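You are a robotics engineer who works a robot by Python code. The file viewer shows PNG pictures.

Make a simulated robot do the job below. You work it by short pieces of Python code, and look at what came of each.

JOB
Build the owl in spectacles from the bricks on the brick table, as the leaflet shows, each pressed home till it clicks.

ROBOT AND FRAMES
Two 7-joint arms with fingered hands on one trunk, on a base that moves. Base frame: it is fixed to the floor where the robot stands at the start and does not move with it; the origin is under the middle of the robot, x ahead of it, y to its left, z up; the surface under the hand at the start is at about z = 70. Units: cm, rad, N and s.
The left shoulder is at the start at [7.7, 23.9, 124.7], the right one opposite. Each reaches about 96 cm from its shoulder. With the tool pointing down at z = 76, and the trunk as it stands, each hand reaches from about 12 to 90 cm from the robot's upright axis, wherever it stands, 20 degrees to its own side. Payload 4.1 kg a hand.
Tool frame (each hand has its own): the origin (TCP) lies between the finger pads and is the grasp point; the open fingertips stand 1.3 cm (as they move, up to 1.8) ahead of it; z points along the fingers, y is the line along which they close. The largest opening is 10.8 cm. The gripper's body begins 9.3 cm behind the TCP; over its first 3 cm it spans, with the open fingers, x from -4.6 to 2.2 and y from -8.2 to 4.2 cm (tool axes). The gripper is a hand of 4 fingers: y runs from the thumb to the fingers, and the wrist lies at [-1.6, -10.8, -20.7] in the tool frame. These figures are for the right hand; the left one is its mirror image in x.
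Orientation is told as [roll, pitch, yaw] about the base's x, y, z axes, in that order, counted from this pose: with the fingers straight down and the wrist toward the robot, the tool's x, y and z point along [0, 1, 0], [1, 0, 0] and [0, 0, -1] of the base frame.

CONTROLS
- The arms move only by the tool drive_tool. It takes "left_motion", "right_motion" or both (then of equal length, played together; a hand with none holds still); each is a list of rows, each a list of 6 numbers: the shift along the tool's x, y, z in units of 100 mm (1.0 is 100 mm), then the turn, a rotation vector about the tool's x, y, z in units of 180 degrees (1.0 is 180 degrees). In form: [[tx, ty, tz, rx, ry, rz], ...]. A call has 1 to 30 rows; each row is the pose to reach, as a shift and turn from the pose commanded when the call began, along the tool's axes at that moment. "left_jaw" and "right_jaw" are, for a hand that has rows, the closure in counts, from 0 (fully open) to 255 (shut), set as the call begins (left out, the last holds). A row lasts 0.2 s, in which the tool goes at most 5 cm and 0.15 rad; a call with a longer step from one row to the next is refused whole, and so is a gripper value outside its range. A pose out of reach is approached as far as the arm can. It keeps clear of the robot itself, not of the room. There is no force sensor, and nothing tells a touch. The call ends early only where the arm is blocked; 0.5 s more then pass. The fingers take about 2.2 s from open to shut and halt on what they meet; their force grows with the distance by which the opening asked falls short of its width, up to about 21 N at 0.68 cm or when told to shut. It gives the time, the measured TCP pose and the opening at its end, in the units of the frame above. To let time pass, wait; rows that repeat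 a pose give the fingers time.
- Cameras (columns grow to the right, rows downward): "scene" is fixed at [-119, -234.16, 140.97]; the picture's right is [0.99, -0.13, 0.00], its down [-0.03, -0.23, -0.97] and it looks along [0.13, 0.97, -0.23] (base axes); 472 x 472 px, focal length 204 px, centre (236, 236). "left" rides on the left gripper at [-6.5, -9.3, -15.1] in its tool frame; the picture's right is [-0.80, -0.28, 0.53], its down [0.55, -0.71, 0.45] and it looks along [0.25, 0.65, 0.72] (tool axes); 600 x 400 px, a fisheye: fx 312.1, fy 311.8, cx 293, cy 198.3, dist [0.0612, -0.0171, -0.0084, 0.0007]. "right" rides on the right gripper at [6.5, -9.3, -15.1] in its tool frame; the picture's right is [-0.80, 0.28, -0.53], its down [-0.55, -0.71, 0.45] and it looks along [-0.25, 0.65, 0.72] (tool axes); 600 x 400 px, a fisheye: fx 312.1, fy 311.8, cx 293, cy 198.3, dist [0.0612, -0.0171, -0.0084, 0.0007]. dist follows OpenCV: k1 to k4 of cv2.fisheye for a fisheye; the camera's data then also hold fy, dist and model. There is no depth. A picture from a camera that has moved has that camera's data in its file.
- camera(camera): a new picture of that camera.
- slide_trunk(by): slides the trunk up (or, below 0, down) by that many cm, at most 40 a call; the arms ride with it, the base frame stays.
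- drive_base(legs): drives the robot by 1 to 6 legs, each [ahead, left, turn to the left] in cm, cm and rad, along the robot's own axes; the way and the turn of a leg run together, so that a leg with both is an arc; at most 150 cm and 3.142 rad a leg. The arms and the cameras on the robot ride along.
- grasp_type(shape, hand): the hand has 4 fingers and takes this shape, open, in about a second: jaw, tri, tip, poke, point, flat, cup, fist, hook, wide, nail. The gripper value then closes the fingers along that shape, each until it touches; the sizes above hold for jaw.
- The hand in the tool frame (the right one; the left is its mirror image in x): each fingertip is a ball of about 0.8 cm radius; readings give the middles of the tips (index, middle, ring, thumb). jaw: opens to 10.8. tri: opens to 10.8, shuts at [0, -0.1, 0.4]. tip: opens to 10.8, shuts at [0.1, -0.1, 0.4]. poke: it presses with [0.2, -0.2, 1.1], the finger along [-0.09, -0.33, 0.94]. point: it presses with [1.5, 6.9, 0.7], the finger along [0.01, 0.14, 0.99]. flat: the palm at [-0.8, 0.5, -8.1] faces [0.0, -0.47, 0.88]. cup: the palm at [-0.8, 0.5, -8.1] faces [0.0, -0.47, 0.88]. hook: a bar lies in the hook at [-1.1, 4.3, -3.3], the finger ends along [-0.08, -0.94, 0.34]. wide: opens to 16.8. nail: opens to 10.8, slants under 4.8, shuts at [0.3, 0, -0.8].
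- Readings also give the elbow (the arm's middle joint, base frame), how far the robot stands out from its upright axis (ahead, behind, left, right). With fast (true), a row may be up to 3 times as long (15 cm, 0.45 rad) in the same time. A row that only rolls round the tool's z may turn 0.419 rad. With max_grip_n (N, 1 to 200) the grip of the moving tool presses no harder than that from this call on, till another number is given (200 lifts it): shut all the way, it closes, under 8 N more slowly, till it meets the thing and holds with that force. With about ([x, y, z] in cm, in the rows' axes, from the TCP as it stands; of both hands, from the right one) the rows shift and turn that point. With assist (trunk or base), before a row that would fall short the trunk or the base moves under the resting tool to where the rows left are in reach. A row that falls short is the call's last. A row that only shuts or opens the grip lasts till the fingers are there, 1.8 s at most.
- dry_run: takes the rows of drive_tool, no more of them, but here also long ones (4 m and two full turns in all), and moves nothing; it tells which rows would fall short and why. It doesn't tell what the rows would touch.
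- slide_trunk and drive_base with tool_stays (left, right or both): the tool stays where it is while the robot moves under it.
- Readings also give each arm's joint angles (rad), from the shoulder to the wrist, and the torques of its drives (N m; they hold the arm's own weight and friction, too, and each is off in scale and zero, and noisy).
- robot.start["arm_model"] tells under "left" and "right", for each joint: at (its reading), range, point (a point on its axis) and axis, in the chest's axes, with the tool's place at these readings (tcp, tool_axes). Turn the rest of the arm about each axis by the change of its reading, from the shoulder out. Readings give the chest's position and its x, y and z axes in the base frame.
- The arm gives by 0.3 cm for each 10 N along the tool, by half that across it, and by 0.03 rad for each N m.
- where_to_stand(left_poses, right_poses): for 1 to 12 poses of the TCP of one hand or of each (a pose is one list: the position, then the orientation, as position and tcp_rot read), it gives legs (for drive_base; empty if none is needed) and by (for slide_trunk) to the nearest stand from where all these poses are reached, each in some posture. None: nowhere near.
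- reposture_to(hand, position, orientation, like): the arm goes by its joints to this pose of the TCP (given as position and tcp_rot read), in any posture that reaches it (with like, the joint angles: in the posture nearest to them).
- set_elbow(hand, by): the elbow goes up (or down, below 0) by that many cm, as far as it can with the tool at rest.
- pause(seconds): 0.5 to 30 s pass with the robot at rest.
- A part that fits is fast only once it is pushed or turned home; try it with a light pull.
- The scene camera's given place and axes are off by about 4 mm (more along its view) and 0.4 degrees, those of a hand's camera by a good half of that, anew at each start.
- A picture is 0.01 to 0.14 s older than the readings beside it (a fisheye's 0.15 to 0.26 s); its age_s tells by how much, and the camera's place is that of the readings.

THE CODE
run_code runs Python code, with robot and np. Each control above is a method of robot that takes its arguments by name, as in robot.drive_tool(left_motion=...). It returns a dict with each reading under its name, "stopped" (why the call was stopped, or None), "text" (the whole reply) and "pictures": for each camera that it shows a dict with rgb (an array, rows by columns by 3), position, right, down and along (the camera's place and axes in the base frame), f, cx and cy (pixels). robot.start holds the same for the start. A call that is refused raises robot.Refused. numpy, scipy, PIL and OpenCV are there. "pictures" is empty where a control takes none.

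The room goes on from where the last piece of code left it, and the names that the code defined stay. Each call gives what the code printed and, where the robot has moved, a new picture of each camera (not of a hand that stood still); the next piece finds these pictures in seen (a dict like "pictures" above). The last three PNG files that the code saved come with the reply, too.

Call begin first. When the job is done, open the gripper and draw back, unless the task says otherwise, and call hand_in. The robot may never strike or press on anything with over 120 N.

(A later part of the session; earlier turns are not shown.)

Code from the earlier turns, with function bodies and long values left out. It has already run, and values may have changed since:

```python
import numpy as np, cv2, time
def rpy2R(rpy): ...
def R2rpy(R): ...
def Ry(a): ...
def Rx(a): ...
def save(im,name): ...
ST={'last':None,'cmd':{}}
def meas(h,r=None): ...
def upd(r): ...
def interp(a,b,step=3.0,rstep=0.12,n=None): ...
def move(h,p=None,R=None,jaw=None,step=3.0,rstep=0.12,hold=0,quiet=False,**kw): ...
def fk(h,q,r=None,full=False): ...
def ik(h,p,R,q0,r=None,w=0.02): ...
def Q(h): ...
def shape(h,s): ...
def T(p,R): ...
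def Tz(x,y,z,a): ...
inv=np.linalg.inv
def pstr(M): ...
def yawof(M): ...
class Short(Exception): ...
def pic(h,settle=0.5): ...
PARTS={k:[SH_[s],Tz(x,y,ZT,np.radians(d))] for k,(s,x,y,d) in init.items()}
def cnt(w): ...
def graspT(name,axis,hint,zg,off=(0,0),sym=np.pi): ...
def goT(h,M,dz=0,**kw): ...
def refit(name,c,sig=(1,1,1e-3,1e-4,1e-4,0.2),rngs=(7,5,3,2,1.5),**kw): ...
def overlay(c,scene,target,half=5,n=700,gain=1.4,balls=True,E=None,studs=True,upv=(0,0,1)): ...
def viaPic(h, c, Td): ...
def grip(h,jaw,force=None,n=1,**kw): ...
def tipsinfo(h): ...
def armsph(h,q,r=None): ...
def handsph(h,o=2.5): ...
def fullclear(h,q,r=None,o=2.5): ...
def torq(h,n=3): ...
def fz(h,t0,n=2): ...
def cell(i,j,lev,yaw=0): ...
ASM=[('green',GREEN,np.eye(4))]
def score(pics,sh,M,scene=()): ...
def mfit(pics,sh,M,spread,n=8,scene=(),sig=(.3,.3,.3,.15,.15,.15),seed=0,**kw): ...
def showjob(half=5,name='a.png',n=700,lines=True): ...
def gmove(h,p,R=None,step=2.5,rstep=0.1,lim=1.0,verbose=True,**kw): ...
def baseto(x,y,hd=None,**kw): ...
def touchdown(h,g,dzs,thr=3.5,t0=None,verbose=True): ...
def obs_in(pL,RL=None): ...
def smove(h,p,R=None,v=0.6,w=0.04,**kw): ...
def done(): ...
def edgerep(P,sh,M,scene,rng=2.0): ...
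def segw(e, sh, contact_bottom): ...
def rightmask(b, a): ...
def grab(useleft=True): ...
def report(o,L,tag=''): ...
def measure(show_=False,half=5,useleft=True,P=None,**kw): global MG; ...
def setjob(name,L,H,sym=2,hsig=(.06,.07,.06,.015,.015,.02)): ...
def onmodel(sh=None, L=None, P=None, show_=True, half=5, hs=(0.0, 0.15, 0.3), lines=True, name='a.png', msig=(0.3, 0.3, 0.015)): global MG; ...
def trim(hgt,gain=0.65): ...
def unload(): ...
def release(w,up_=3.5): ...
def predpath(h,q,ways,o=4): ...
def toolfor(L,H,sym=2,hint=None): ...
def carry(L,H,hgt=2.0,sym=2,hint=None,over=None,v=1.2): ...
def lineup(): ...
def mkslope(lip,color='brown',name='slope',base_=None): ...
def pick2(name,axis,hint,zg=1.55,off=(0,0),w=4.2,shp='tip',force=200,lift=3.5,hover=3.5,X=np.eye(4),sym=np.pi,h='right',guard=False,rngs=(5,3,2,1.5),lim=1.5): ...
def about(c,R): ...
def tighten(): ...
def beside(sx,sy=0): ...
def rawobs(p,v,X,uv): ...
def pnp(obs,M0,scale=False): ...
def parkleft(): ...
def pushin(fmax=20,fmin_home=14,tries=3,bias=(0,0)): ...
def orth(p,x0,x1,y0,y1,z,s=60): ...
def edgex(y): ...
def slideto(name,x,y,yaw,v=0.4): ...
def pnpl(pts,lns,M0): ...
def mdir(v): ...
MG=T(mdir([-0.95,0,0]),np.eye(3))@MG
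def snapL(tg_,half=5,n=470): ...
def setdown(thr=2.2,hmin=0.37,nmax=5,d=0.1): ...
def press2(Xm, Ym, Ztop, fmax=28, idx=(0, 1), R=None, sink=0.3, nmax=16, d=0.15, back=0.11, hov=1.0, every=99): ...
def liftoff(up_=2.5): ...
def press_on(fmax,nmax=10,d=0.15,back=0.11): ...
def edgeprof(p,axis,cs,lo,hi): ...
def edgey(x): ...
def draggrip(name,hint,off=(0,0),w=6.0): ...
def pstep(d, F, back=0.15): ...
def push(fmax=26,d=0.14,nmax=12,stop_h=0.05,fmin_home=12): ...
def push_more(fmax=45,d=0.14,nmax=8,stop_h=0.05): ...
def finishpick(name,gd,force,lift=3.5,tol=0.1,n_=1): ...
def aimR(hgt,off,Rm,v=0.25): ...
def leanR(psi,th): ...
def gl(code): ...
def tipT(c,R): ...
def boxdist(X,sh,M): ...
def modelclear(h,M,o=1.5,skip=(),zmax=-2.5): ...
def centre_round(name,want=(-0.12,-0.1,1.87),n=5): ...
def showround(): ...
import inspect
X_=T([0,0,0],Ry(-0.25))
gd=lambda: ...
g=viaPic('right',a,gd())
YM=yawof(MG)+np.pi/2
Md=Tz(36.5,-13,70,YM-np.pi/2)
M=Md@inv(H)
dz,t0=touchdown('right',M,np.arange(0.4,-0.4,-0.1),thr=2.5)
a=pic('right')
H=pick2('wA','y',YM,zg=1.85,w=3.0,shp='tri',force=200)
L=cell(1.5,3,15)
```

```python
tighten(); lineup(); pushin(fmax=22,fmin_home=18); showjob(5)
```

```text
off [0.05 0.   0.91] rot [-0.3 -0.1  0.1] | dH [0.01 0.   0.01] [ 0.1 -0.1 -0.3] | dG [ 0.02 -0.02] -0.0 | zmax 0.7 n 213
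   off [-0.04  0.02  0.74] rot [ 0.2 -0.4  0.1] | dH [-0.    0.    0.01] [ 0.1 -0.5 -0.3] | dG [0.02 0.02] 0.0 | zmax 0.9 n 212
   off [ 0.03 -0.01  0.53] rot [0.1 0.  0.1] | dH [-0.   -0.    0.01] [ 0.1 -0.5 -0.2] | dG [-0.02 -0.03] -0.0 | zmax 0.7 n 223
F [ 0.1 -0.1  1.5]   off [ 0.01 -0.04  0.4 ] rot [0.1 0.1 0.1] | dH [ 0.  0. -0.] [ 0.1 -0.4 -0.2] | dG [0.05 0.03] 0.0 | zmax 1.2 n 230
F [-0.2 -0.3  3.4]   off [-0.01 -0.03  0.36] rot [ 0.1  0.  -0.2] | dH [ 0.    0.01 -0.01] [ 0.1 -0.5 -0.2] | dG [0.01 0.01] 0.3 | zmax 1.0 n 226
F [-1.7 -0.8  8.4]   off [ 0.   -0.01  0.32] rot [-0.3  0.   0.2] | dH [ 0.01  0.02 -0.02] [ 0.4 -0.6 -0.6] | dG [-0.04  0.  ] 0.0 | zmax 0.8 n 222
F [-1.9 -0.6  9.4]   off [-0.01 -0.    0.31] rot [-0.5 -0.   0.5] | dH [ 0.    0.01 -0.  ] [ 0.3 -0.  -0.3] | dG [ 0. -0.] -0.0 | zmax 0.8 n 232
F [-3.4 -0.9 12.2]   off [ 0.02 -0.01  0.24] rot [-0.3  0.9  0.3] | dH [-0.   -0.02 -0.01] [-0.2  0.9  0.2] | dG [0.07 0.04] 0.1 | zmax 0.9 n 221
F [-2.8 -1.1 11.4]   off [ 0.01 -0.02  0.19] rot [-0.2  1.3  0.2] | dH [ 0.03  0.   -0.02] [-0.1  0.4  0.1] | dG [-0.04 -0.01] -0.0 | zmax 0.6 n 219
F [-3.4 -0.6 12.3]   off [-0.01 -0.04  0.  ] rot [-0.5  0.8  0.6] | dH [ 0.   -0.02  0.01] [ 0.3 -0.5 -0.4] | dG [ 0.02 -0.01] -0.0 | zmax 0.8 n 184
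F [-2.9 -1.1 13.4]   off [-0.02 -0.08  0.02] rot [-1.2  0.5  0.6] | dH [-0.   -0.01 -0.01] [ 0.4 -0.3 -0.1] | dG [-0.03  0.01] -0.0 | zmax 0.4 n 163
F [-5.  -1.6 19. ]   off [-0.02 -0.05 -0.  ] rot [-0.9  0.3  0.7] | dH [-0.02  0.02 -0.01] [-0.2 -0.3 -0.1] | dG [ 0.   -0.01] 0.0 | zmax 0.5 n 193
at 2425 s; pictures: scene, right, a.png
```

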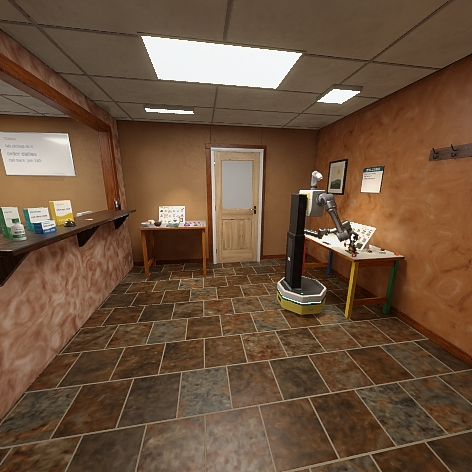

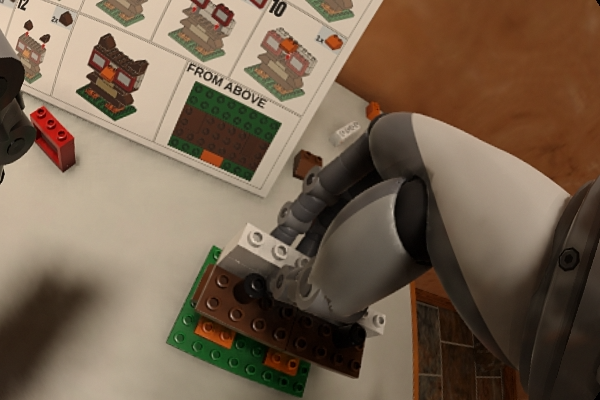

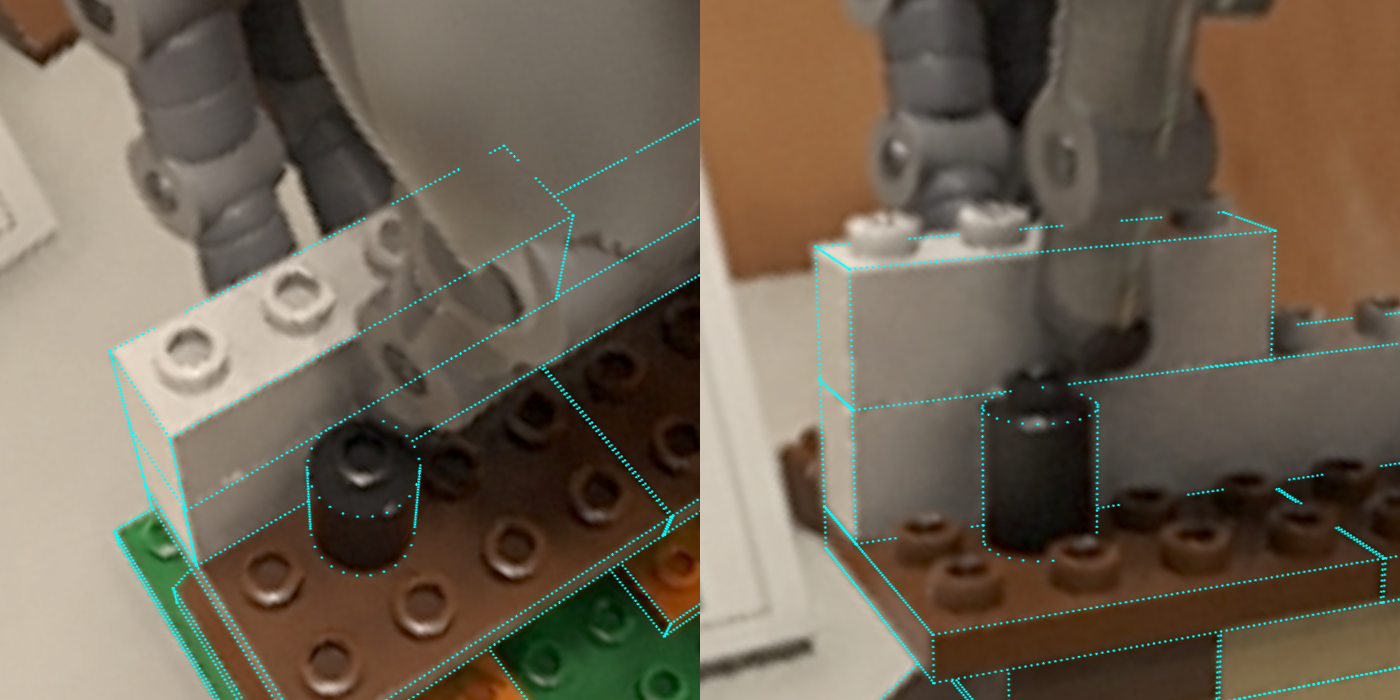

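```python
push_more(fmax=23,nmax=2,stop_h=-0.3)
release(3.0,up_=3.5)
onmodel(half=5,lines=False)
```

```text
F [-4.  -1.9 21.5]   off [-0.   -0.04 -0.02] rot [-0.8  0.   0.5] | dH [ 0.01  0.01 -0.03] [-0.1 -0.3  0.1] | dG [0.02 0.02] 0.0 | zmax 0.9 n 201
F [-4.2 -2.6 23.6]   off [-0.   -0.03 -0.04] rot [-0.8  0.2  0.5] | dH [ 0.02 -0.   -0.03] [-0.   0.1 -0.2] | dG [-0.01  0.02] 0.1 | zmax 0.9 n 209
unloaded [-0.5  0.   1.6]
  seat off [ 0.01 -0.   -0.01] rot [ 0.5 -0.   0.1] | dH [ 0.01 -0.   -0.01] [ 0.5 -0.   0.1] | dG [-0.06 -0.1 ] 0.4 | zmax 0.9 n 240
   corner heights [-0.02 -0.01 -0.02 -0.  ] [1428, 1426, 1423]
at 2437 s; pictures: scene, right, a.png
```

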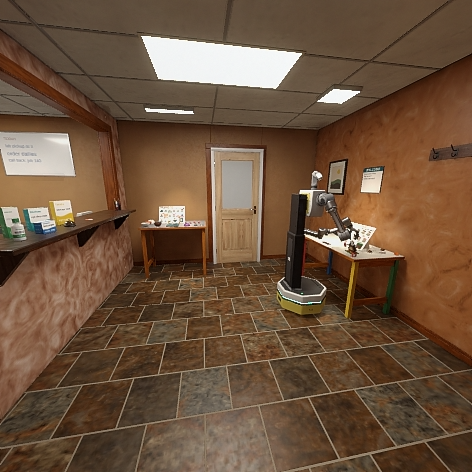

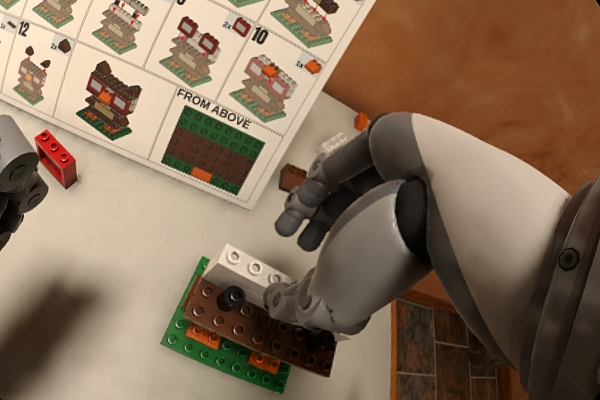

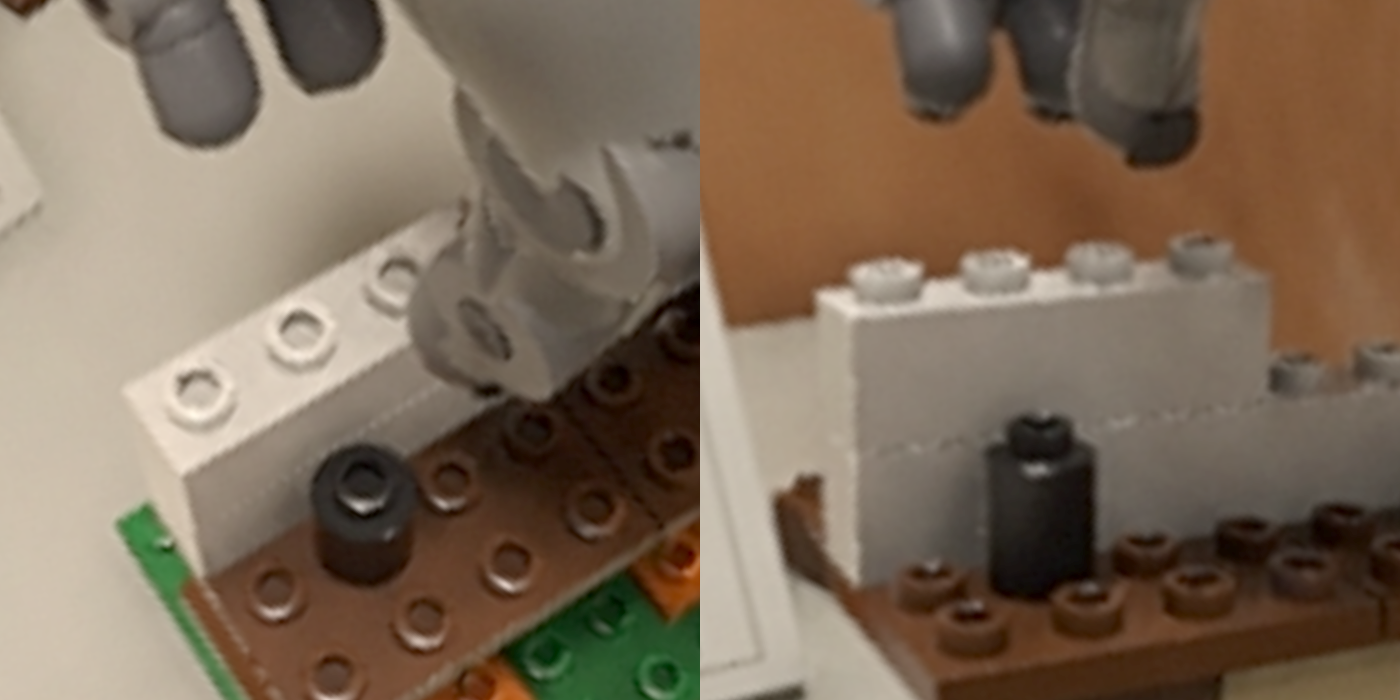

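```python
done()
smove('right',ST['cmd']['right'][0]+[0,0,3],v=1.0)
parkleft()
gmove('right',[39,-48,88],[0,0,0.5])
baseto(5,-18); print(meas('right')[0],Q('right'),ST['last']['right_elbow'])
g=graspT('wB','y',1.0,1.85); print(pstr(g))
predpath('right',Q('right'),[([62,-47,84],1.0),(g[:3,3]+[0,0,4],g[:3,:3]),(g[:3,3],g[:3,:3])])
print(modelclear('right',g,skip=('wB',)))
```

```text
left [-0.815  1.145 -0.115  2.227 -0.401 -0.41   1.401]
right [ 38.91 -48.37  87.97] [ 0.154  1.15  -0.712  2.255  0.55  -0.887  0.609] [ 21.1  28.   42.8 102.5]
None [5.24, -17.8, 0.01] [39.62, 28.05, 89.92] [53.89, -46.99, 88.01]
[ 53.89 -46.99  88.01] [ 0.154  1.152 -0.71   2.257  0.55  -0.888  0.611] [19.34, -75.64, 112.63]
[70.002 -42.014 71.850 | 180.0 0.0 147.96]
[ 62 -47  84] [ 0.53  1.12 -0.93  1.86  1.29 -0.7  -0.29] 0.0 [  8.4  17.   19.3 100.2]
[ 70.  -42.   75.8] [ 0.66  0.8  -1.    1.42  1.36 -0.69 -0.51] 0.0 [10.  13.  11.2 92. ]
[ 70.  -42.   71.8] [ 0.65  0.74 -1.01  1.3   1.4  -0.65 -0.62] 0.0 [10.2 12.5 11.2 87.9]
(6.5, 's4', 2.8)
at 2450 s; pictures: scene, right, left
```

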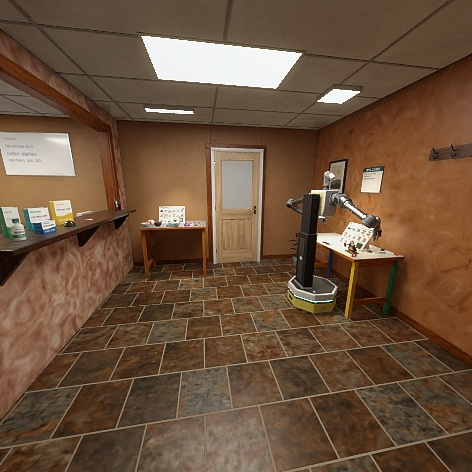

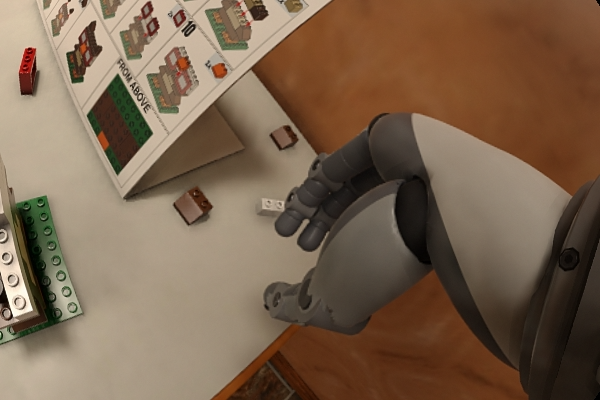

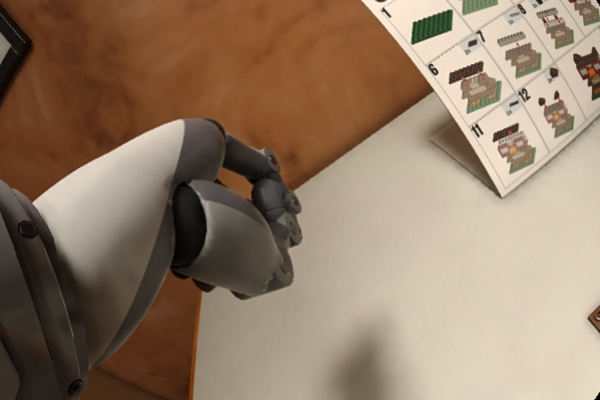

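```python
for nm,off in (('beak',(-0.3,0)),('s4',(-0.3,0)),('s3',(-0.3,0))):
  for th in (0,0.25,0.4,-0.25):
    g=graspT(nm,'y',1.5,1.5,off=off)@T([0,0,0],Ry(th)); q=Q('right')
    for pp,RR in interp(ST['cmd']['right'],(g[:3,3],g[:3,:3]),3,0.12): q,e=ik('right',pp,RR,q)
    print(nm,th,g[:3,2].round(2),q.round(2),round(e,2),np.round(fullclear('right',q),1),modelclear('right',g,skip=(nm,)))
print([ (j['range']) for j in robot.start['arm_model']['right']['joints']] if 'joints' in robot.start['arm_model']['right'] else robot.start['arm_model']['right'].keys())
```

```text
beak 0 [ 0.  0. -1.] [ 0.95  0.42 -0.64  0.36  1.58 -1.17 -1.78] 6.24 [16.3 19.6  6.  90.3] (6.6, 'wB', 2.5)
beak 0.25 [-0.25  0.   -0.97] [ 0.97  0.42 -0.69  0.36  1.58 -1.29 -1.62] 9.98 [15.8 18.6  5.9 91.6] (7.3, 'wB', 2.4)
beak 0.4 [-0.39  0.01 -0.92] [ 0.98  0.42 -0.7   0.36  1.58 -1.36 -1.53] 12.35 [14.8 18.1  5.6 92.1] (7.7, 'wB', 2.3)
beak -0.25 [ 0.25 -0.   -0.97] [ 0.91  0.42 -0.55  0.36  1.58 -1.06 -1.98] 2.9 [17.  20.5  5.2 88.4] (5.9, 'wB', 2.4)
s4 0 [ 0.  0. -1.] [ 1.    0.23 -0.74  0.36  1.58 -1.07 -1.6 ] 3.4 [ 4.2  7.1  5.1 88.9] (8.5, 'wB', 2.5)
s4 0.25 [-0.25  0.01 -0.97] [ 1.02  0.24 -0.74  0.36  1.58 -1.2  -1.45] 7.25 [ 4.9  6.1  5.3 90.1] (9.0, 'wB', 2.4)
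s4 0.4 [-0.39  0.01 -0.92] [ 1.02  0.24 -0.73  0.36  1.58 -1.28 -1.37] 9.65 [ 5.3  5.6  5.1 90.5] (9.2, 'wB', 2.3)
s4 -0.25 [ 0.25 -0.01 -0.97] [ 0.95  0.29 -0.88  0.49  1.72 -0.87 -1.7 ] 0.0 [ 3.9  7.8  4.1 87. ] (7.7, 'wB', 2.4)
s3 0 [ 0.  0. -1.] [ 0.67  0.77 -1.12  1.47  1.64 -0.87 -1.17] 0.0 [ 0.2  8.9 20.3 87.3] (5.8, 'wB', 2.5)
s3 0.25 [-0.25 -0.02 -0.97] [ 0.72  0.63 -1.02  1.2   1.74 -1.18 -1.2 ] 0.0 [ 1.7  8.4 15.4 86.2] (4.9, 'wB', 2.4)
s3 0.4 [-0.39 -0.04 -0.92] [ 0.77  0.52 -0.99  0.96  1.79 -1.35 -1.24] 0.0 [ 2.7  8.3 12.7 85. ] (4.0, 'wB', 2.3)
s3 -0.25 [ 0.25  0.02 -0.97] [ 0.71  0.89 -1.37  1.66  1.46 -0.46 -1.07] 0.0 [-0.9  9.6 24.3 87.3] (6.5, 'wB', 2.4)
dict_keys(['at', 'range', 'point', 'axis', 'slides', 'tcp', 'tool_axes'])
at 2450 s; pictures: none, as the robot has not moved
```

```python
r=ST['last']; print(r['stands out'],r['trunk travel left (down, up)'],r['chest position'],robot.start['arm_model']['right']['range'])
def tp_(M): return list(np.round(M[:3,3],2))+list(np.round(R2rpy(M[:3,:3]),3))
for nm,th in (('beak',0.1),('s4',0.0)):
    g=graspT(nm,'y',1.5,1.5,off=(-0.3,0))@T([0,0,0],Ry(th))
    w=robot.where_to_stand(right_poses=[[float(v) for v in tp_(g)]]); print(w['text'][:400])
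    for dx,dz in ((0,8),(0,14),(6,0),(6,8),(10,0),(10,8)):
        q=Q('right'); gg=g.copy(); gg[:3,3]+=[-dx,0,dz]
        for pp,RR in interp(ST['cmd']['right'],(gg[:3,3],gg[:3,:3]),3,0.12): q,e=ik('right',pp,RR,q)
        print(nm,dx,dz,q.round(2),round(e,2))
```

```text
[55.1, 28.9, 65.0, 65.8] [-79.9, 14.1] [5.14, -17.9, 129.22] [[-1.15192, 2.96706], [-0.40143, 2.56563], [-2.56563, 2.56563], [0.03491, 2.51327], [-2.86234, 2.86234], [-2.00713, 2.00713], [-3.00197, 3.00197]]
legs: [[22.5, 0.0, 0.0]]
by: -20.0
beak 0 8 [ 1.04  0.46 -0.64  0.36  1.58 -1.35 -1.66] 4.93
beak 0 14 [ 1.11  0.49 -0.63  0.36  1.58 -1.45 -1.62] 3.24
beak 6 0 [ 0.92  0.43 -0.64  0.36  1.58 -1.29 -1.74] 3.64
beak 6 8 [ 1.01  0.47 -0.62  0.36  1.58 -1.43 -1.68] 0.73
beak 10 0 [ 0.9   0.44 -0.62  0.36  1.58 -1.33 -1.76] 1.0
beak 10 8 [ 0.85  0.69 -0.84  0.89  1.79 -1.31 -1.43] 0.0
legs: [[15.0, 0.0, 0.0]]
by: -20.0
s4 0 8 [ 1.09  0.26 -0.71  0.36  1.58 -1.21 -1.54] 0.42
s4 0 14 [ 1.05  0.46 -0.88  0.8   1.69 -1.2  -1.25] 0.0
s4 6 0 [ 0.89  0.37 -0.94  0.69  1.7  -1.03 -1.43] 0.0
s4 6 8 [ 0.89  0.56 -0.96  1.1   1.65 -1.05 -1.13] 0.0
s4 10 0 [ 0.79  0.52 -1.02  1.06  1.65 -0.94 -1.21] 0.0
s4 10 8 [ 0.82  0.66 -1.01  1.34  1.61 -0.98 -1.  ] 0.0
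at 2450 s; pictures: scene
```

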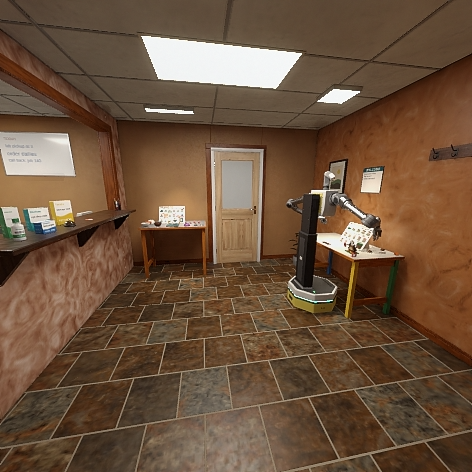

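```python
def trunk(by):
    c0={h:(ST['cmd'][h][0].copy(),ST['cmd'][h][1].copy()) for h in ('left','right')}; z0=ST['last']['chest position'][2]
    r=upd(robot.slide_trunk(by=by)); dz=r['chest position'][2]-z0
    for h in c0: ST['cmd'][h]=(c0[h][0]+[0,0,dz],c0[h][1])
    print('trunk',r['stopped'],r['chest position'],meas('left')[0],ST['cmd']['left'][0],meas('right')[0],ST['cmd']['right'][0])
gmove('right',[52,-50,96],[0,0,0.9])
move('left',ST['cmd']['left'][0]+[-3,0,7],quiet=True)
trunk(-10)
baseto(14,-17.5); print(Q('right'),ST['last']['right_elbow'],ST['last']['left_elbow'],np.round(fullclear('right',Q('right')),1),np.round(fullclear('left',Q('left')),1))
for th in (0,0.1,0.25):
    g=graspT('beak','y',1.5,1.5,off=(-0.3,0))@T([0,0,0],Ry(th))
    predpath('right',Q('right'),[([70,-50,82],g[:3,:3]),(g[:3,3]+[0,0,4],g[:3,:3]),(g[:3,3],g[:3,:3])])
```

```text
right [ 51.91 -50.1   96.04] [ 0.33   1.531 -0.752  2.34   1.194 -0.628  0.072] [ 16.8  25.   29.6 112.6]
trunk None [5.02, -17.87, 119.39] [36.85 27.94 86.91] [36.62 28.05 87.09] [ 51.99 -50.07  86.17] [ 52.   -50.    86.17]
None [13.86, -17.51, 0.009] [45.86, 28.28, 86.69] [60.97, -49.73, 86.0]
[ 0.333  1.524 -0.761  2.335  1.187 -0.628  0.072] [28.91, -79.12, 117.02] [-0.81, 39.27, 116.18] [ 12.1  21.1  20.6 102.5] [20.5 28.7 34.9 93.7]
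[ 70 -50  82] [ 0.65  1.18 -0.79  1.76  1.85 -1.12 -1.06] 0.0 [12.7 19.9 11.5 97.9]
[ 81.  -48.7  75.5] [ 0.84  0.84 -0.84  1.16  1.81 -1.23 -1.32] 0.0 [20.6 21.5  0.7 91.3]
[ 81.  -48.7  71.5] [ 0.83  0.77 -0.85  1.05  1.8  -1.22 -1.4 ] 0.0 [21.3 20.5  0.8 87.3]
[ 70 -50  82] [ 0.69  1.13 -0.79  1.68  1.89 -1.23 -1.05] 0.0 [13.  20.   9.4 97.6]
[ 81.  -48.7  75.5] [ 0.89  0.78 -0.84  1.01  1.83 -1.35 -1.33] 0.0 [21.2 21.6 -1.3 91. ]
[ 81.  -48.7  71.5] [ 0.89  0.7  -0.85  0.87  1.81 -1.33 -1.43] 0.0 [21.2 20.7 -1.2 87. ]
[ 70 -50  82] [ 0.75  1.06 -0.8   1.54  1.95 -1.38 -1.02] 0.0 [13.2 20.1  6.5 96.7]
[ 81.  -48.7  75.5] [ 1.    0.64 -0.85  0.67  1.84 -1.53 -1.41] 0.0 [20.2 21.8 -4.2 90.2]
[ 81.  -48.7  71.5] [ 1.02  0.48 -0.62  0.36  1.58 -1.57 -1.59] 0.45 [13.9 20.7 -4.6 86.5]
at 2458 s; pictures: scene, right, left
```

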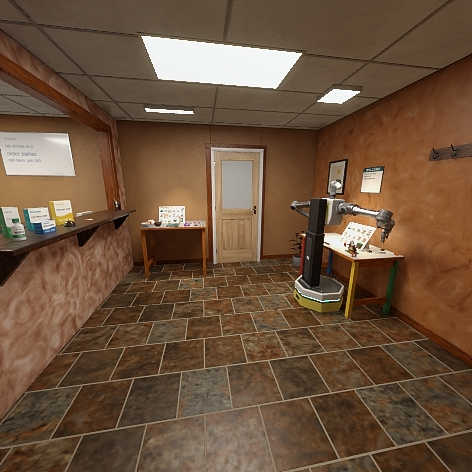

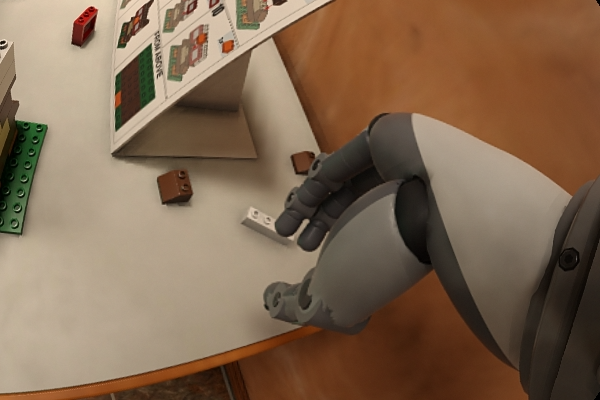

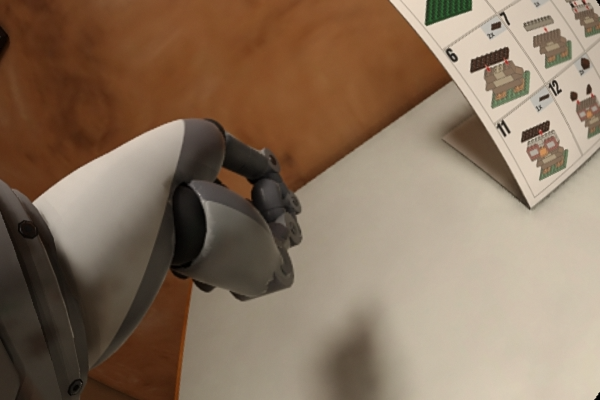

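```python
shape('right','tip'); grip('right',cnt(4.4),force=200,n=2)
X_=T([0,0,0],Ry(-0.35))
gd=lambda: graspT('beak','y',1.5,1.5,off=(-0.3,0))@X_
g=gd()
predpath('right',Q('right'),[([70,-50,82],g[:3,:3]),(g[:3,3]+[0,0,4],g[:3,:3]),(g[:3,3],g[:3,:3])]); print(modelclear('right',g,skip=('beak',)))
gmove('right',[70,-50,82],g[:3,:3]); gmove('right',g[:3,3]+[-1,0,4.5],g[:3,:3])
a=pic('right'); refit('beak',a,rngs=(10,7,5,3,2,1.5))
save(overlay(a,[tuple(PARTS['beak'])],PARTS['beak'][1][:3,3]+[0,0,1],4,700,gain=1.4),'a.png')
```

```text
[ 70 -50  82] [ 0.53  1.31 -0.83  2.    1.63 -0.71 -1.1 ] 0.0 [11.9 19.6 14.8 97.4]
[ 81.  -48.7  75.5] [ 0.69  0.99 -0.88  1.51  1.69 -0.83 -1.34] 0.0 [18.4 20.9  3.8 90.7]
[ 81.  -48.7  71.5] [ 0.67  0.93 -0.88  1.42  1.7  -0.81 -1.42] 0.0 [18.5 20.1  3.8 86.7]
(5.7, 'wB', 2.3)
right [ 69.92 -50.09  82.07] [ 0.541  1.332 -0.852  2.018  1.632 -0.689 -1.087] [12.5 20.8 15.2 97.7]
right [ 79.6  -48.58  76.19] [ 0.674  1.04  -0.88   1.595  1.677 -0.803 -1.29 ] [17.9 21.6  5.2 91.7]
fit [80.826 -48.490 70.000 | 0.0 0.0 -179.37] n 74 med 0.09 sd [0.01  0.011 0.001 0.    0.    0.01 ]
at 2471 s; pictures: scene, right, a.png
```

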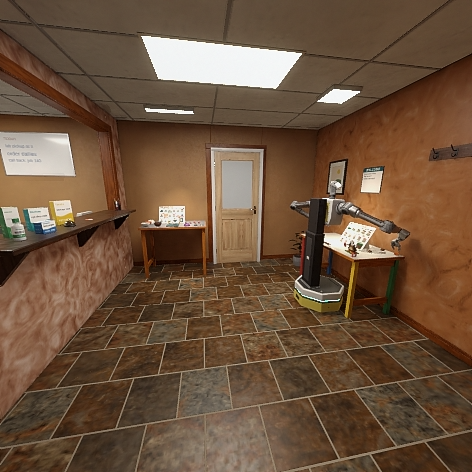

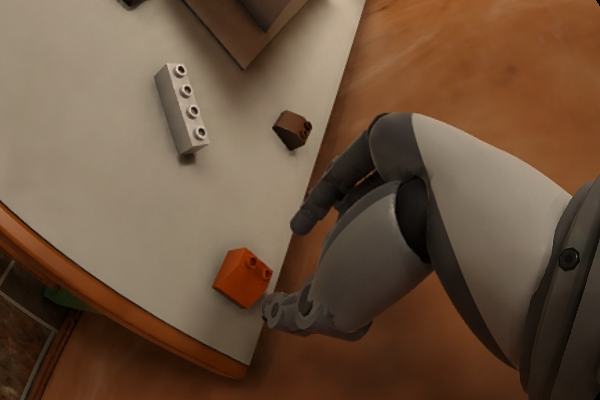

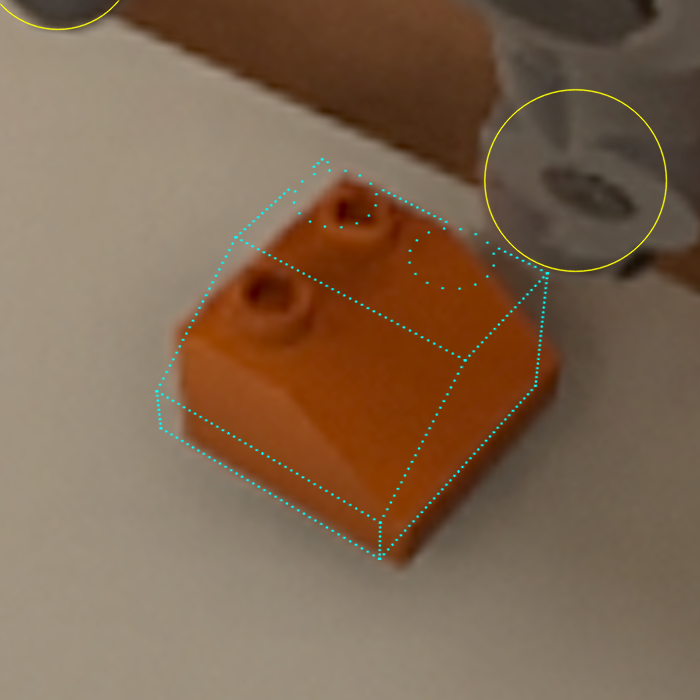

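```python
s,M=PARTS['beak']
best=None
for y0 in (-100,-90,-80):
    M1=mfit([a],s,Tz(M[0,3],M[1,3],70,np.radians(y0)),spread=(.3,.3,0,0,0,.05),n=4,sig=(1,1,1e-3,1e-4,1e-4,0.2))
    sc=score([a],s,M1,()); 
    if best is None or sc>best[0]: best=(sc,M1)
PARTS['beak'][1]=best[1]; print(pstr(best[1]))
refit('s4',a,rngs=(7,5,3,2,1.5)); refit('wB',a,rngs=(7,5,3,2,1.5))
save(np.hstack([overlay(a,[tuple(PARTS[n])],PARTS[n][1][:3,3]+[0,0,1],4,600,gain=1.8) for n in ('beak','s4','wB')]),'a.png')
```

```text
fit [80.835 -48.805 70.000 | -0.0 -0.0 -89.35] n 139 med 0.29 sd [0.009 0.011 0.001 0.    0.    0.008]
fit [80.835 -48.803 70.000 | -0.0 -0.0 -89.35] n 138 med 0.30 sd [0.009 0.012 0.001 0.    0.    0.008]
fit [80.835 -48.802 70.000 | -0.0 -0.0 -89.33] n 139 med 0.30 sd [0.009 0.012 0.001 0.    0.    0.008]
[80.835 -48.805 70.000 | -0.0 -0.0 -89.35]
fit [78.952 -32.446 70.000 | 0.0 -0.0 178.23] n 173 med 0.12 sd [0.01  0.015 0.001 0.    0.    0.008]
fit [69.841 -42.036 70.000 | 0.0 -0.0 -32.05] n 199 med 0.19 sd [0.007 0.007 0.001 0.    0.    0.003]
at 2471 s; pictures: a.png
```

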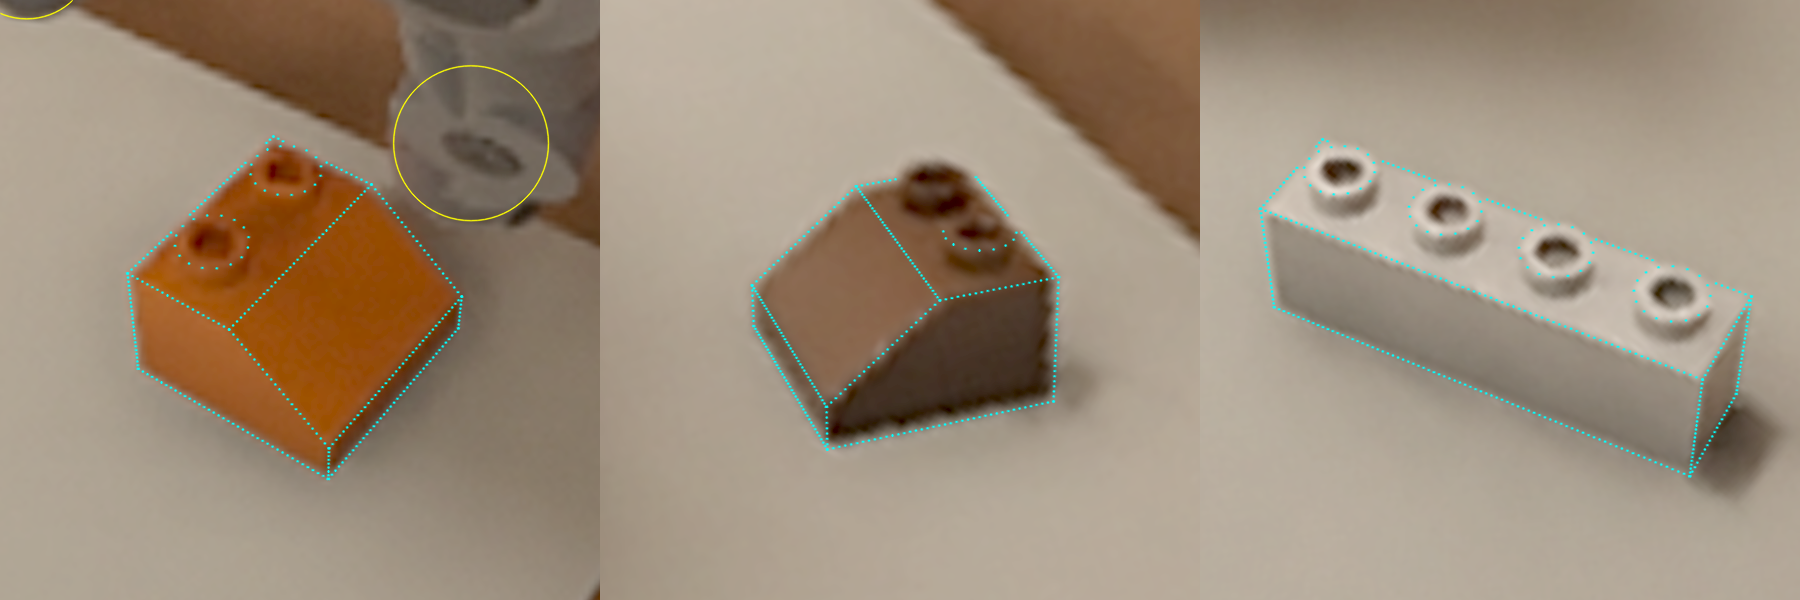

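```python
for ph in (0,0.15,-0.15,0.25,-0.25):
    g=graspT('beak','y',0,1.6,off=(-0.7,0))@T([0,0,0],Rx(ph)); q=Q('right')
    for pp,RR in interp(ST['cmd']['right'],(g[:3,3],g[:3,:3]),3,0.12): q,e=ik('right',pp,RR,q)
    print(ph,g[:3,2].round(2),q.round(2),round(e,2),np.round(fullclear('right',q,o=3),1),modelclear('right',g,o=3,skip=('beak',)))
for P_ in ([66,-49,73],[55,-47,73]):
  print(P_)
  predpath('right',Q('right'),[(P_,np.radians(y)) for y in (90,120,150)])
  predpath('right',Q('right'),[(P_,np.radians(y)) for y in (0,-45,-75,-90,-105,-120)])
```

```text
0 [ 0.  0. -1.] [ 0.38  0.63 -0.55  1.61  0.35 -1.07  0.66] 0.0 [ 8.4 17.6  0.  82.5] (4.5, 'wB', 2.6)
0.15 [-0.15 -0.   -0.99] [ 0.51  0.71 -0.69  1.56  0.55 -1.14  0.71] 0.0 [ 9.1 18.7 -0.4 85.9] (5.1, 'wB', 1.9)
-0.15 [ 0.15  0.   -0.99] [ 0.26  0.5  -0.39  1.63  0.17 -0.96  0.56] 0.0 [ 7.8 16.7  0.5 79.2] (4.0, 'wB', 2.3)
0.25 [-0.25 -0.   -0.97] [ 0.59  0.74 -0.77  1.5   0.69 -1.18  0.71] 0.0 [ 9.6 19.7 -0.6 88. ] (5.5, 'wB', 1.4)
-0.25 [ 0.25  0.   -0.97] [ 0.2   0.39 -0.29  1.64  0.08 -0.87  0.46] 0.0 [ 7.4 16.2  0.9 77.5] (3.7, 'wB', 1.8)
[66, -49, 73]
[ 66 -49  73] [ 0.58  1.15 -0.94  1.76  1.79 -0.94 -1.14] 0.0 [12.1 18.2 15.3 88.9]
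[ 66 -49  73] [ 0.7   1.04 -0.98  1.6   1.88 -1.31 -1.61] 0.0 [11.6 19.3 10.1 88.8]
[ 66 -49  73] [ 0.81  0.94 -1.07  1.51  1.82 -1.58 -1.99] 0.0 [12.2 19.6  6.6 88.8]
[ 66 -49  73] [ 0.01  0.68 -0.44  2.07  0.22 -1.2   0.7 ] 0.0 [ 9.3 17.7 13.9 80.7]
[ 66 -49  73] [ 0.07  0.35 -0.39  1.95 -0.26 -1.65  1.2 ] 0.0 [ 3.1 11.  15.6 76.1]
[ 66 -49  73] [ 0.17  0.17 -0.32  1.78 -0.45 -1.91  1.5 ] 0.0 [-1.9  6.2 15.4 75.9]
[ 66 -49  73] [ 0.23  0.01 -0.16  1.66 -0.62 -1.96  1.57] 0.0 [-2.4  5.7 12.6 76.7]
[ 66 -49  73] [ 0.32 -0.15  0.07  1.53 -0.82 -1.96  1.65] 0.0 [-3.1  5.5 10.4 77.8]
[ 66 -49  73] [ 0.44 -0.26  0.32  1.42 -0.98 -1.96  1.78] 0.0 [-2.8  4.5  8.7 79.4]
[55, -47, 73]
[ 55 -47  73] [ 0.4   1.31 -0.98  2.12  1.6  -0.75 -0.95] 0.0 [ 6.8 19.3 26.1 88.9]
[ 55 -47  73] [ 0.55  1.21 -1.01  2.    1.78 -1.11 -1.44] 0.0 [ 7.8 19.4 20.9 88.8]
[ 55 -47  73] [ 0.67  1.11 -1.09  1.94  1.77 -1.41 -1.79] 0.0 [ 8.7 19.9 17.4 88.8]
[ 55 -47  73] [-0.27  0.6  -0.42  2.3   0.05 -1.24  0.65] 0.0 [12.  21.6 24.8 80.2]
[ 55 -47  73] [-0.21  0.21 -0.39  2.18 -0.47 -1.64  1.08] 0.0 [ 7.  12.9 26.5 75.6]
[ 55 -47  73] [-0.1   0.01 -0.31  2.03 -0.7  -1.87  1.36] 0.0 [ 2.6  9.5 26.3 75.1]
[ 55 -47  73] [-0.04 -0.09 -0.22  1.94 -0.79 -1.96  1.49] 0.0 [ 2.7  6.6 23.6 75. ]
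[ 55 -47  73] [ 0.03 -0.26 -0.03  1.85 -0.95 -1.96  1.57] 0.0 [ 0.4  4.4 21.3 75.7]
[ 55 -47  73] [ 0.12 -0.35  0.14  1.76 -1.03 -1.96  1.71] 1.21 [-2.4  4.5 19.9 76.6]
at 2471 s; pictures: none, as the robot has not moved
```

```python
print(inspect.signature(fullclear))
grip('right',cnt(4.1),force=200,n=2)
X_=T([0,0,0],Rx(-0.2))
gd=lambda: graspT('beak','y',0,1.6,off=(-0.7,0))@X_
g=gd()
gmove('right',[74,-49.5,79]); gmove('right',[74,-49,79],g[:3,:3]); gmove('right',g[:3,3]+[-1.5,0,3.8],g[:3,:3],lim=0.5)
a=pic('right'); refit('beak',a,rngs=(5,3,2,1.5)); tipsinfo('right')
save(overlay(a,[tuple(PARTS['beak'])],PARTS['beak'][1][:3,3]+[0,0,2],8,800,gain=1.6),'a.png')
```

```text
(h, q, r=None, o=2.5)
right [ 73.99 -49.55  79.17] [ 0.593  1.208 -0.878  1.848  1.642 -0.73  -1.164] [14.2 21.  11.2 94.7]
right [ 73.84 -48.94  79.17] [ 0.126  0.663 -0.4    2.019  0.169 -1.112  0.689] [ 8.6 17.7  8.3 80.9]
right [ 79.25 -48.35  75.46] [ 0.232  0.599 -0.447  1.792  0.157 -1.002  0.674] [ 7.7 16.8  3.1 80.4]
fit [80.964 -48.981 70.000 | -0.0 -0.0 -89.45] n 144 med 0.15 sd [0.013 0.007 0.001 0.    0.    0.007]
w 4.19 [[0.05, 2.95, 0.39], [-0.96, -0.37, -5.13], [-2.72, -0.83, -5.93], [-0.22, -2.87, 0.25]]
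at 2487 s; pictures: scene, right, a.png
```

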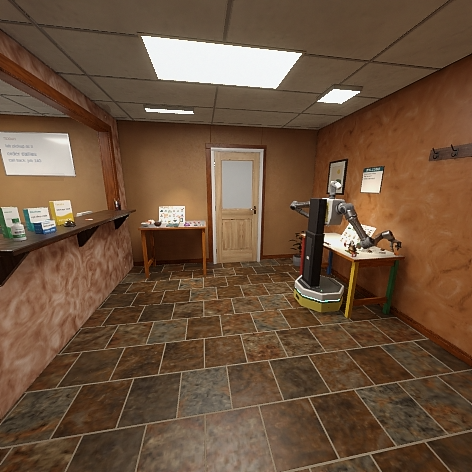

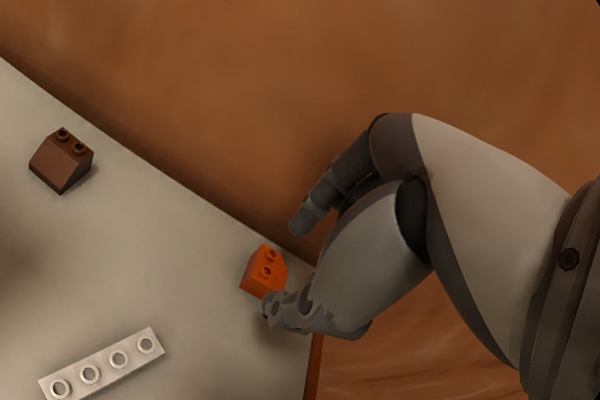

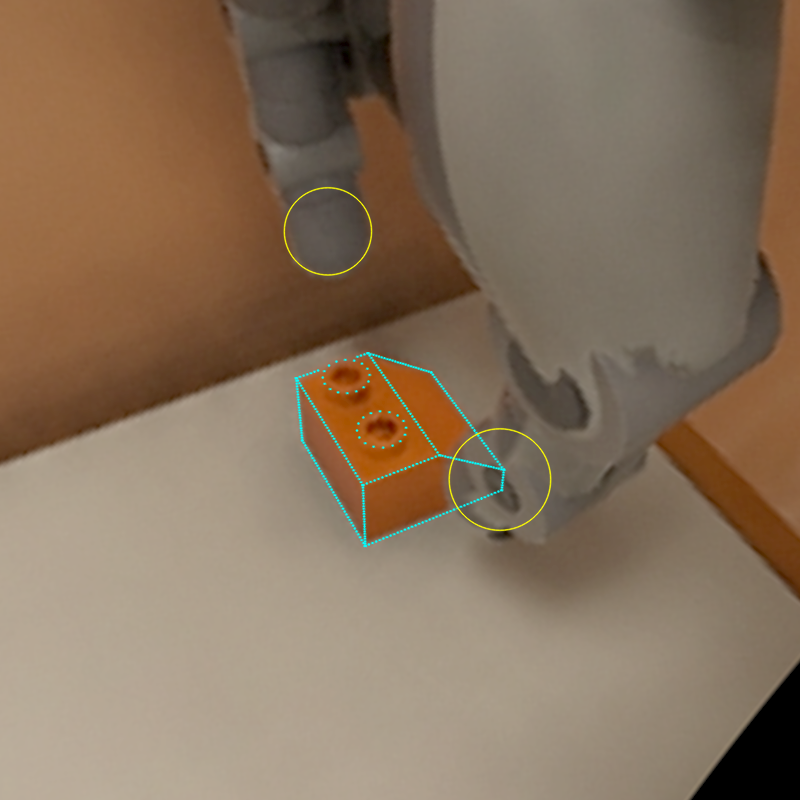

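```python
X_=T([0,0,0],Rx(-0.12))
gd=lambda: graspT('beak','y',0,1.65,off=(-0.7,0))@X_
g=viaPic('right',a,gd()); smove('right',g[:3,3]+[0,0,3],g[:3,:3],v=0.5)
t0=torq('right',2); smove('right',g[:3,3],g[:3,:3],v=0.5); print('F',fz('right',t0,1).round(1))
H=finishpick('beak',gd(),10,lift=3.0)
def putdown(name,H,x,y,yaw,w,via=None,hov=1.5,up_=4.0,lim=1.0):
    Md=Tz(x,y,70,yaw); M=Md@inv(H); print('clear',modelclear('right',M,skip=(name,)))
    z=ST['cmd']['right'][0][2]
    if via is not None: gmove('right',via,verbose=False,lim=lim)
    gmove('right',[M[0,3],M[1,3],max(z,ST['cmd']['right'][0][2])],M[:3,:3],step=2.0,lim=lim)
    smove('right',M[:3,3]+[0,0,0.6],M[:3,:3],v=0.7)
    dz,t0=touchdown('right',M,np.arange(0.3,-0.5,-0.1),thr=2.0); goT('right',M,dz,quiet=True)
    grip('right',cnt(w),n=3); smove('right',ST['cmd']['right'][0]+[0,0,up_],v=0.8)
    PARTS[name][1]=Md; a=pic('right'); refit(name,a,rngs=(8,5,3,2,1.5))
    save(overlay(a,[tuple(PARTS[name])],PARTS[name][1][:3,3]+[0,0,1],5,600,gain=1.5),'a.png'); return a
a=putdown('beak',H,64,-49,np.radians(60),4.2,via=[70,-49,76])
```

```text
F [ 0.9 -0.5 -0.5]
err [ 0.09  0.   -0.01]
w 2.84 [[0.02, 2.22, 0.38], [-0.9, -0.26, -6.34], [-2.75, -0.43, -7.04], [-0.07, -1.99, 0.31]]
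clear (6.7, 'wB', 2.7)
right [ 63.78 -49.97  76.1 ] [ 0.731  0.949 -0.878  1.548  1.876 -1.756 -1.941] [11.8 20.4  7.  90.6]
touch 0.30:71.99/0.1 0.20:71.92/0.2 0.10:71.83/0.2 -0.00:71.60/0.0 -0.10:71.65/0.3 -0.20:71.61/1.2 -0.30:71.58/3.8
fit [63.783 -49.090 70.000 | 0.0 -0.0 61.00] n 107 med 0.14 sd [0.012 0.011 0.001 0.    0.    0.009]
at 2537 s; pictures: scene, right, a.png
```

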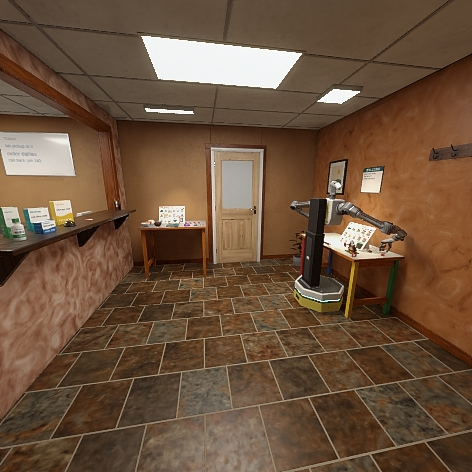

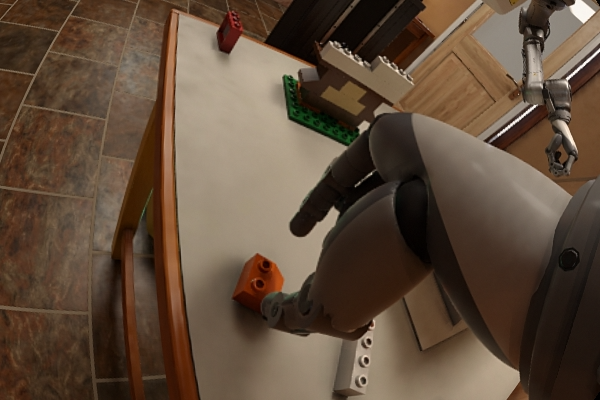

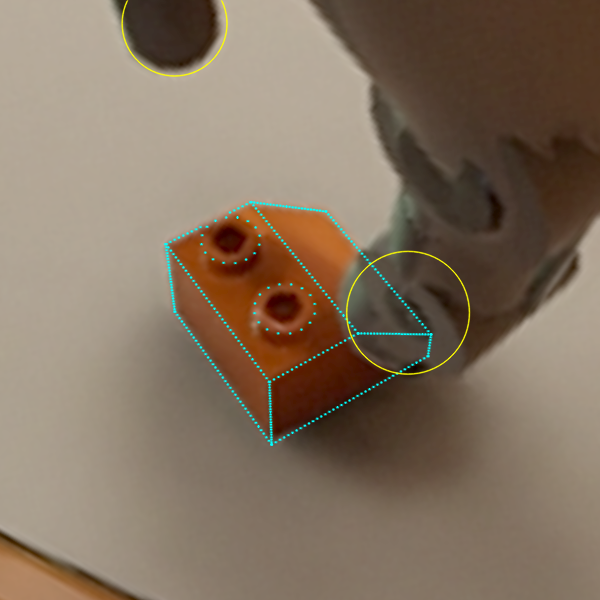

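```python
def armmodel(h,q,o=2.5):
    p,R=fk(h,q); C1,r1=handsph(h,o); C2,r2=armsph(h,q,None); X=np.vstack([C1@R.T+p,C2]); rr=np.r_[r1,r2]
    return float(min((boxdist(X,s,MG@L)-rr).min() for n,s,L in ASM))
def pred2(h,ways,o=3,q=None):
    cur=ST['cmd'][h]; q=Q(h) if q is None else q
    for p,y in ways:
        nxt=(np.array(p,float),rpy2R([0,0,y]) if np.ndim(y)==0 else (rpy2R(y) if np.ndim(y)==1 else y)); c=np.ones(5)*999; em=0
        for pp,RR in interp(cur,nxt,3,0.12):
            q,e=ik(h,pp,RR,q); c=np.minimum(c,list(fullclear(h,q,o=o))+[armmodel(h,q,o)]); em=max(em,e)
        cur=nxt; print(np.round(p,1),q.round(2),round(em,2),'leaf,stand,wall,minz,model',c.round(1))
    return q
g=graspT('beak','y',-0.5,1.55,off=(-0.6,0))
pred2('right',[([64,-49,77],1.0),(g[:3,3]+[0,0,4],g[:3,:3]),(g[:3,3],g[:3,:3]),([62,-49,76],0.5),([52,-47,75],1.2),([52,-47,71.5],1.2)])
```

```text
[ 64 -49  77] [ 0.25  1.2  -0.65  2.09  1.24 -0.8  -0.28] 0.0 leaf,stand,wall,minz,model [11.6 19.4  7.5 90.  18.1]
[ 63.5 -49.6  75.5] [ 0.01  0.55 -0.44  2.15 -0.07 -1.58  1.09] 0.0 leaf,stand,wall,minz,model [ 6.3 14.4 17.2 78.1  7.6]
[ 63.5 -49.6  71.5] [-0.02  0.54 -0.47  2.05 -0.11 -1.47  1.12] 0.0 leaf,stand,wall,minz,model [ 5.3 14.  18.  77.9  5.4]
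[ 62 -49  76] [ 0.02  1.06 -0.54  2.2   0.62 -0.9   0.41] 0.0 leaf,stand,wall,minz,model [ 6.5 14.9 17.9 78.7  6.5]
[ 52 -47  75] [ 0.09  1.36 -0.78  2.32  1.14 -0.63 -0.36] 0.0 leaf,stand,wall,minz,model [ 8.4 20.  21.1 91.2 10. ]
[ 52.  -47.   71.5] [ 0.08  1.29 -0.82  2.24  1.11 -0.61 -0.4 ] 0.0 leaf,stand,wall,minz,model [ 8.1 21.1 29.5 87.7  9.1]
at 2537 s; pictures: none, as the robot has not moved
```

```python
gmove0=gmove
def gmove(h,p,R=None,step=2.5,rstep=0.1,lim=1.0,verbose=True,mlim=2.0,**kw):
    R=ST['cmd'][h][1] if R is None else (rpy2R(R) if np.ndim(R)==1 else R)
    for pp,RR in interp(ST['cmd'][h],(np.array(p,float),R),step,rstep):
        q,e=ik(h,pp,RR,Q(h)); c=list(fullclear(h,q))+[armmodel(h,q)]
        if min(c[:3])<lim or e>0.5 or c[4]<mlim or c[3]<73: raise Short('predicted clearance %s at %s q %s'%(np.round(c,1),pp.round(1),q.round(2)))
        move(h,pp,RR,quiet=True,**kw)
        c=list(fullclear(h,Q(h)))+[armmodel(h,Q(h))]
        if min(c[:3])<lim-0.3 or c[4]<mlim-0.3: raise Short('actual clearance %s q %s'%(np.round(c,1),Q(h)))
    if verbose: print(h,meas(h)[0],Q(h),np.round(c,1))
gmove('right',[64,-49,77],[0,0,1.0])
gd=lambda: graspT('beak','y',-0.5,1.55,off=(-0.6,0))
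g=gd(); gmove('right',g[:3,3]+[0,0,4],g[:3,:3])
a=pic('right'); refit('beak',a,rngs=(6,4,3,2,1.5)); g=viaPic('right',a,gd())
gmove('right',g[:3,3],g[:3,:3],step=1.0)
H=finishpick('beak',gd(),10,lift=3.5)
gmove('right',[60,-49,76],[0,0,0.6])
a=putdown('beak',H,52,-47,np.radians(160),4.2)
```

```text
right [ 63.86 -48.85  77.1 ] [ 0.274  1.227 -0.705  2.098  1.222 -0.747 -0.25 ] [12.3 20.1 17.5 93.5 20.6]
right [ 63.39 -49.58  75.7 ] [ 0.019  0.602 -0.489  2.157 -0.047 -1.573  1.157] [ 6.7 14.6 18.8 79.3  8.5]
fit [64.016 -49.079 70.000 | -0.0 -0.0 60.99] n 164 med 0.15 sd [0.006 0.008 0.001 0.    0.    0.006]
right [ 63.77 -49.62  71.39] [ 0.007  0.581 -0.525  2.047 -0.098 -1.477  1.187] [ 5.  13.8 18.4 78.7  5.8]
err [-0.06  0.05  0.01]
w 2.45 [[0.0, 1.81, 0.44], [-0.93, -0.28, -6.27], [-2.64, -0.53, -7.11], [-0.1, -2.49, 0.26]]
right [ 59.97 -49.04  76.09] [ 0.007  1.15  -0.599  2.241  0.646 -0.808  0.372] [12.4 21.3 21.8 91.5 14.7]
clear (5.4, 's3', 2.5)
right [ 52.49 -46.89  76.1 ] [ 0.173  1.396 -0.864  2.334  1.133 -0.595 -0.323] [ 8.5 19.9 29.3 92.5 10.5]
touch 0.30:71.89/-0.1 0.20:71.93/-0.2 0.10:71.68/-0.2 -0.00:71.67/-0.2 -0.10:71.47/-0.1 -0.20:71.53/1.2 -0.30:71.49/3.6
fit [52.049 -46.921 70.000 | 0.0 -0.0 161.51] n 163 med 0.20 sd [0.007 0.006 0.001 0.    0.    0.006]
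at 2594 s; pictures: scene, right, a.png
```

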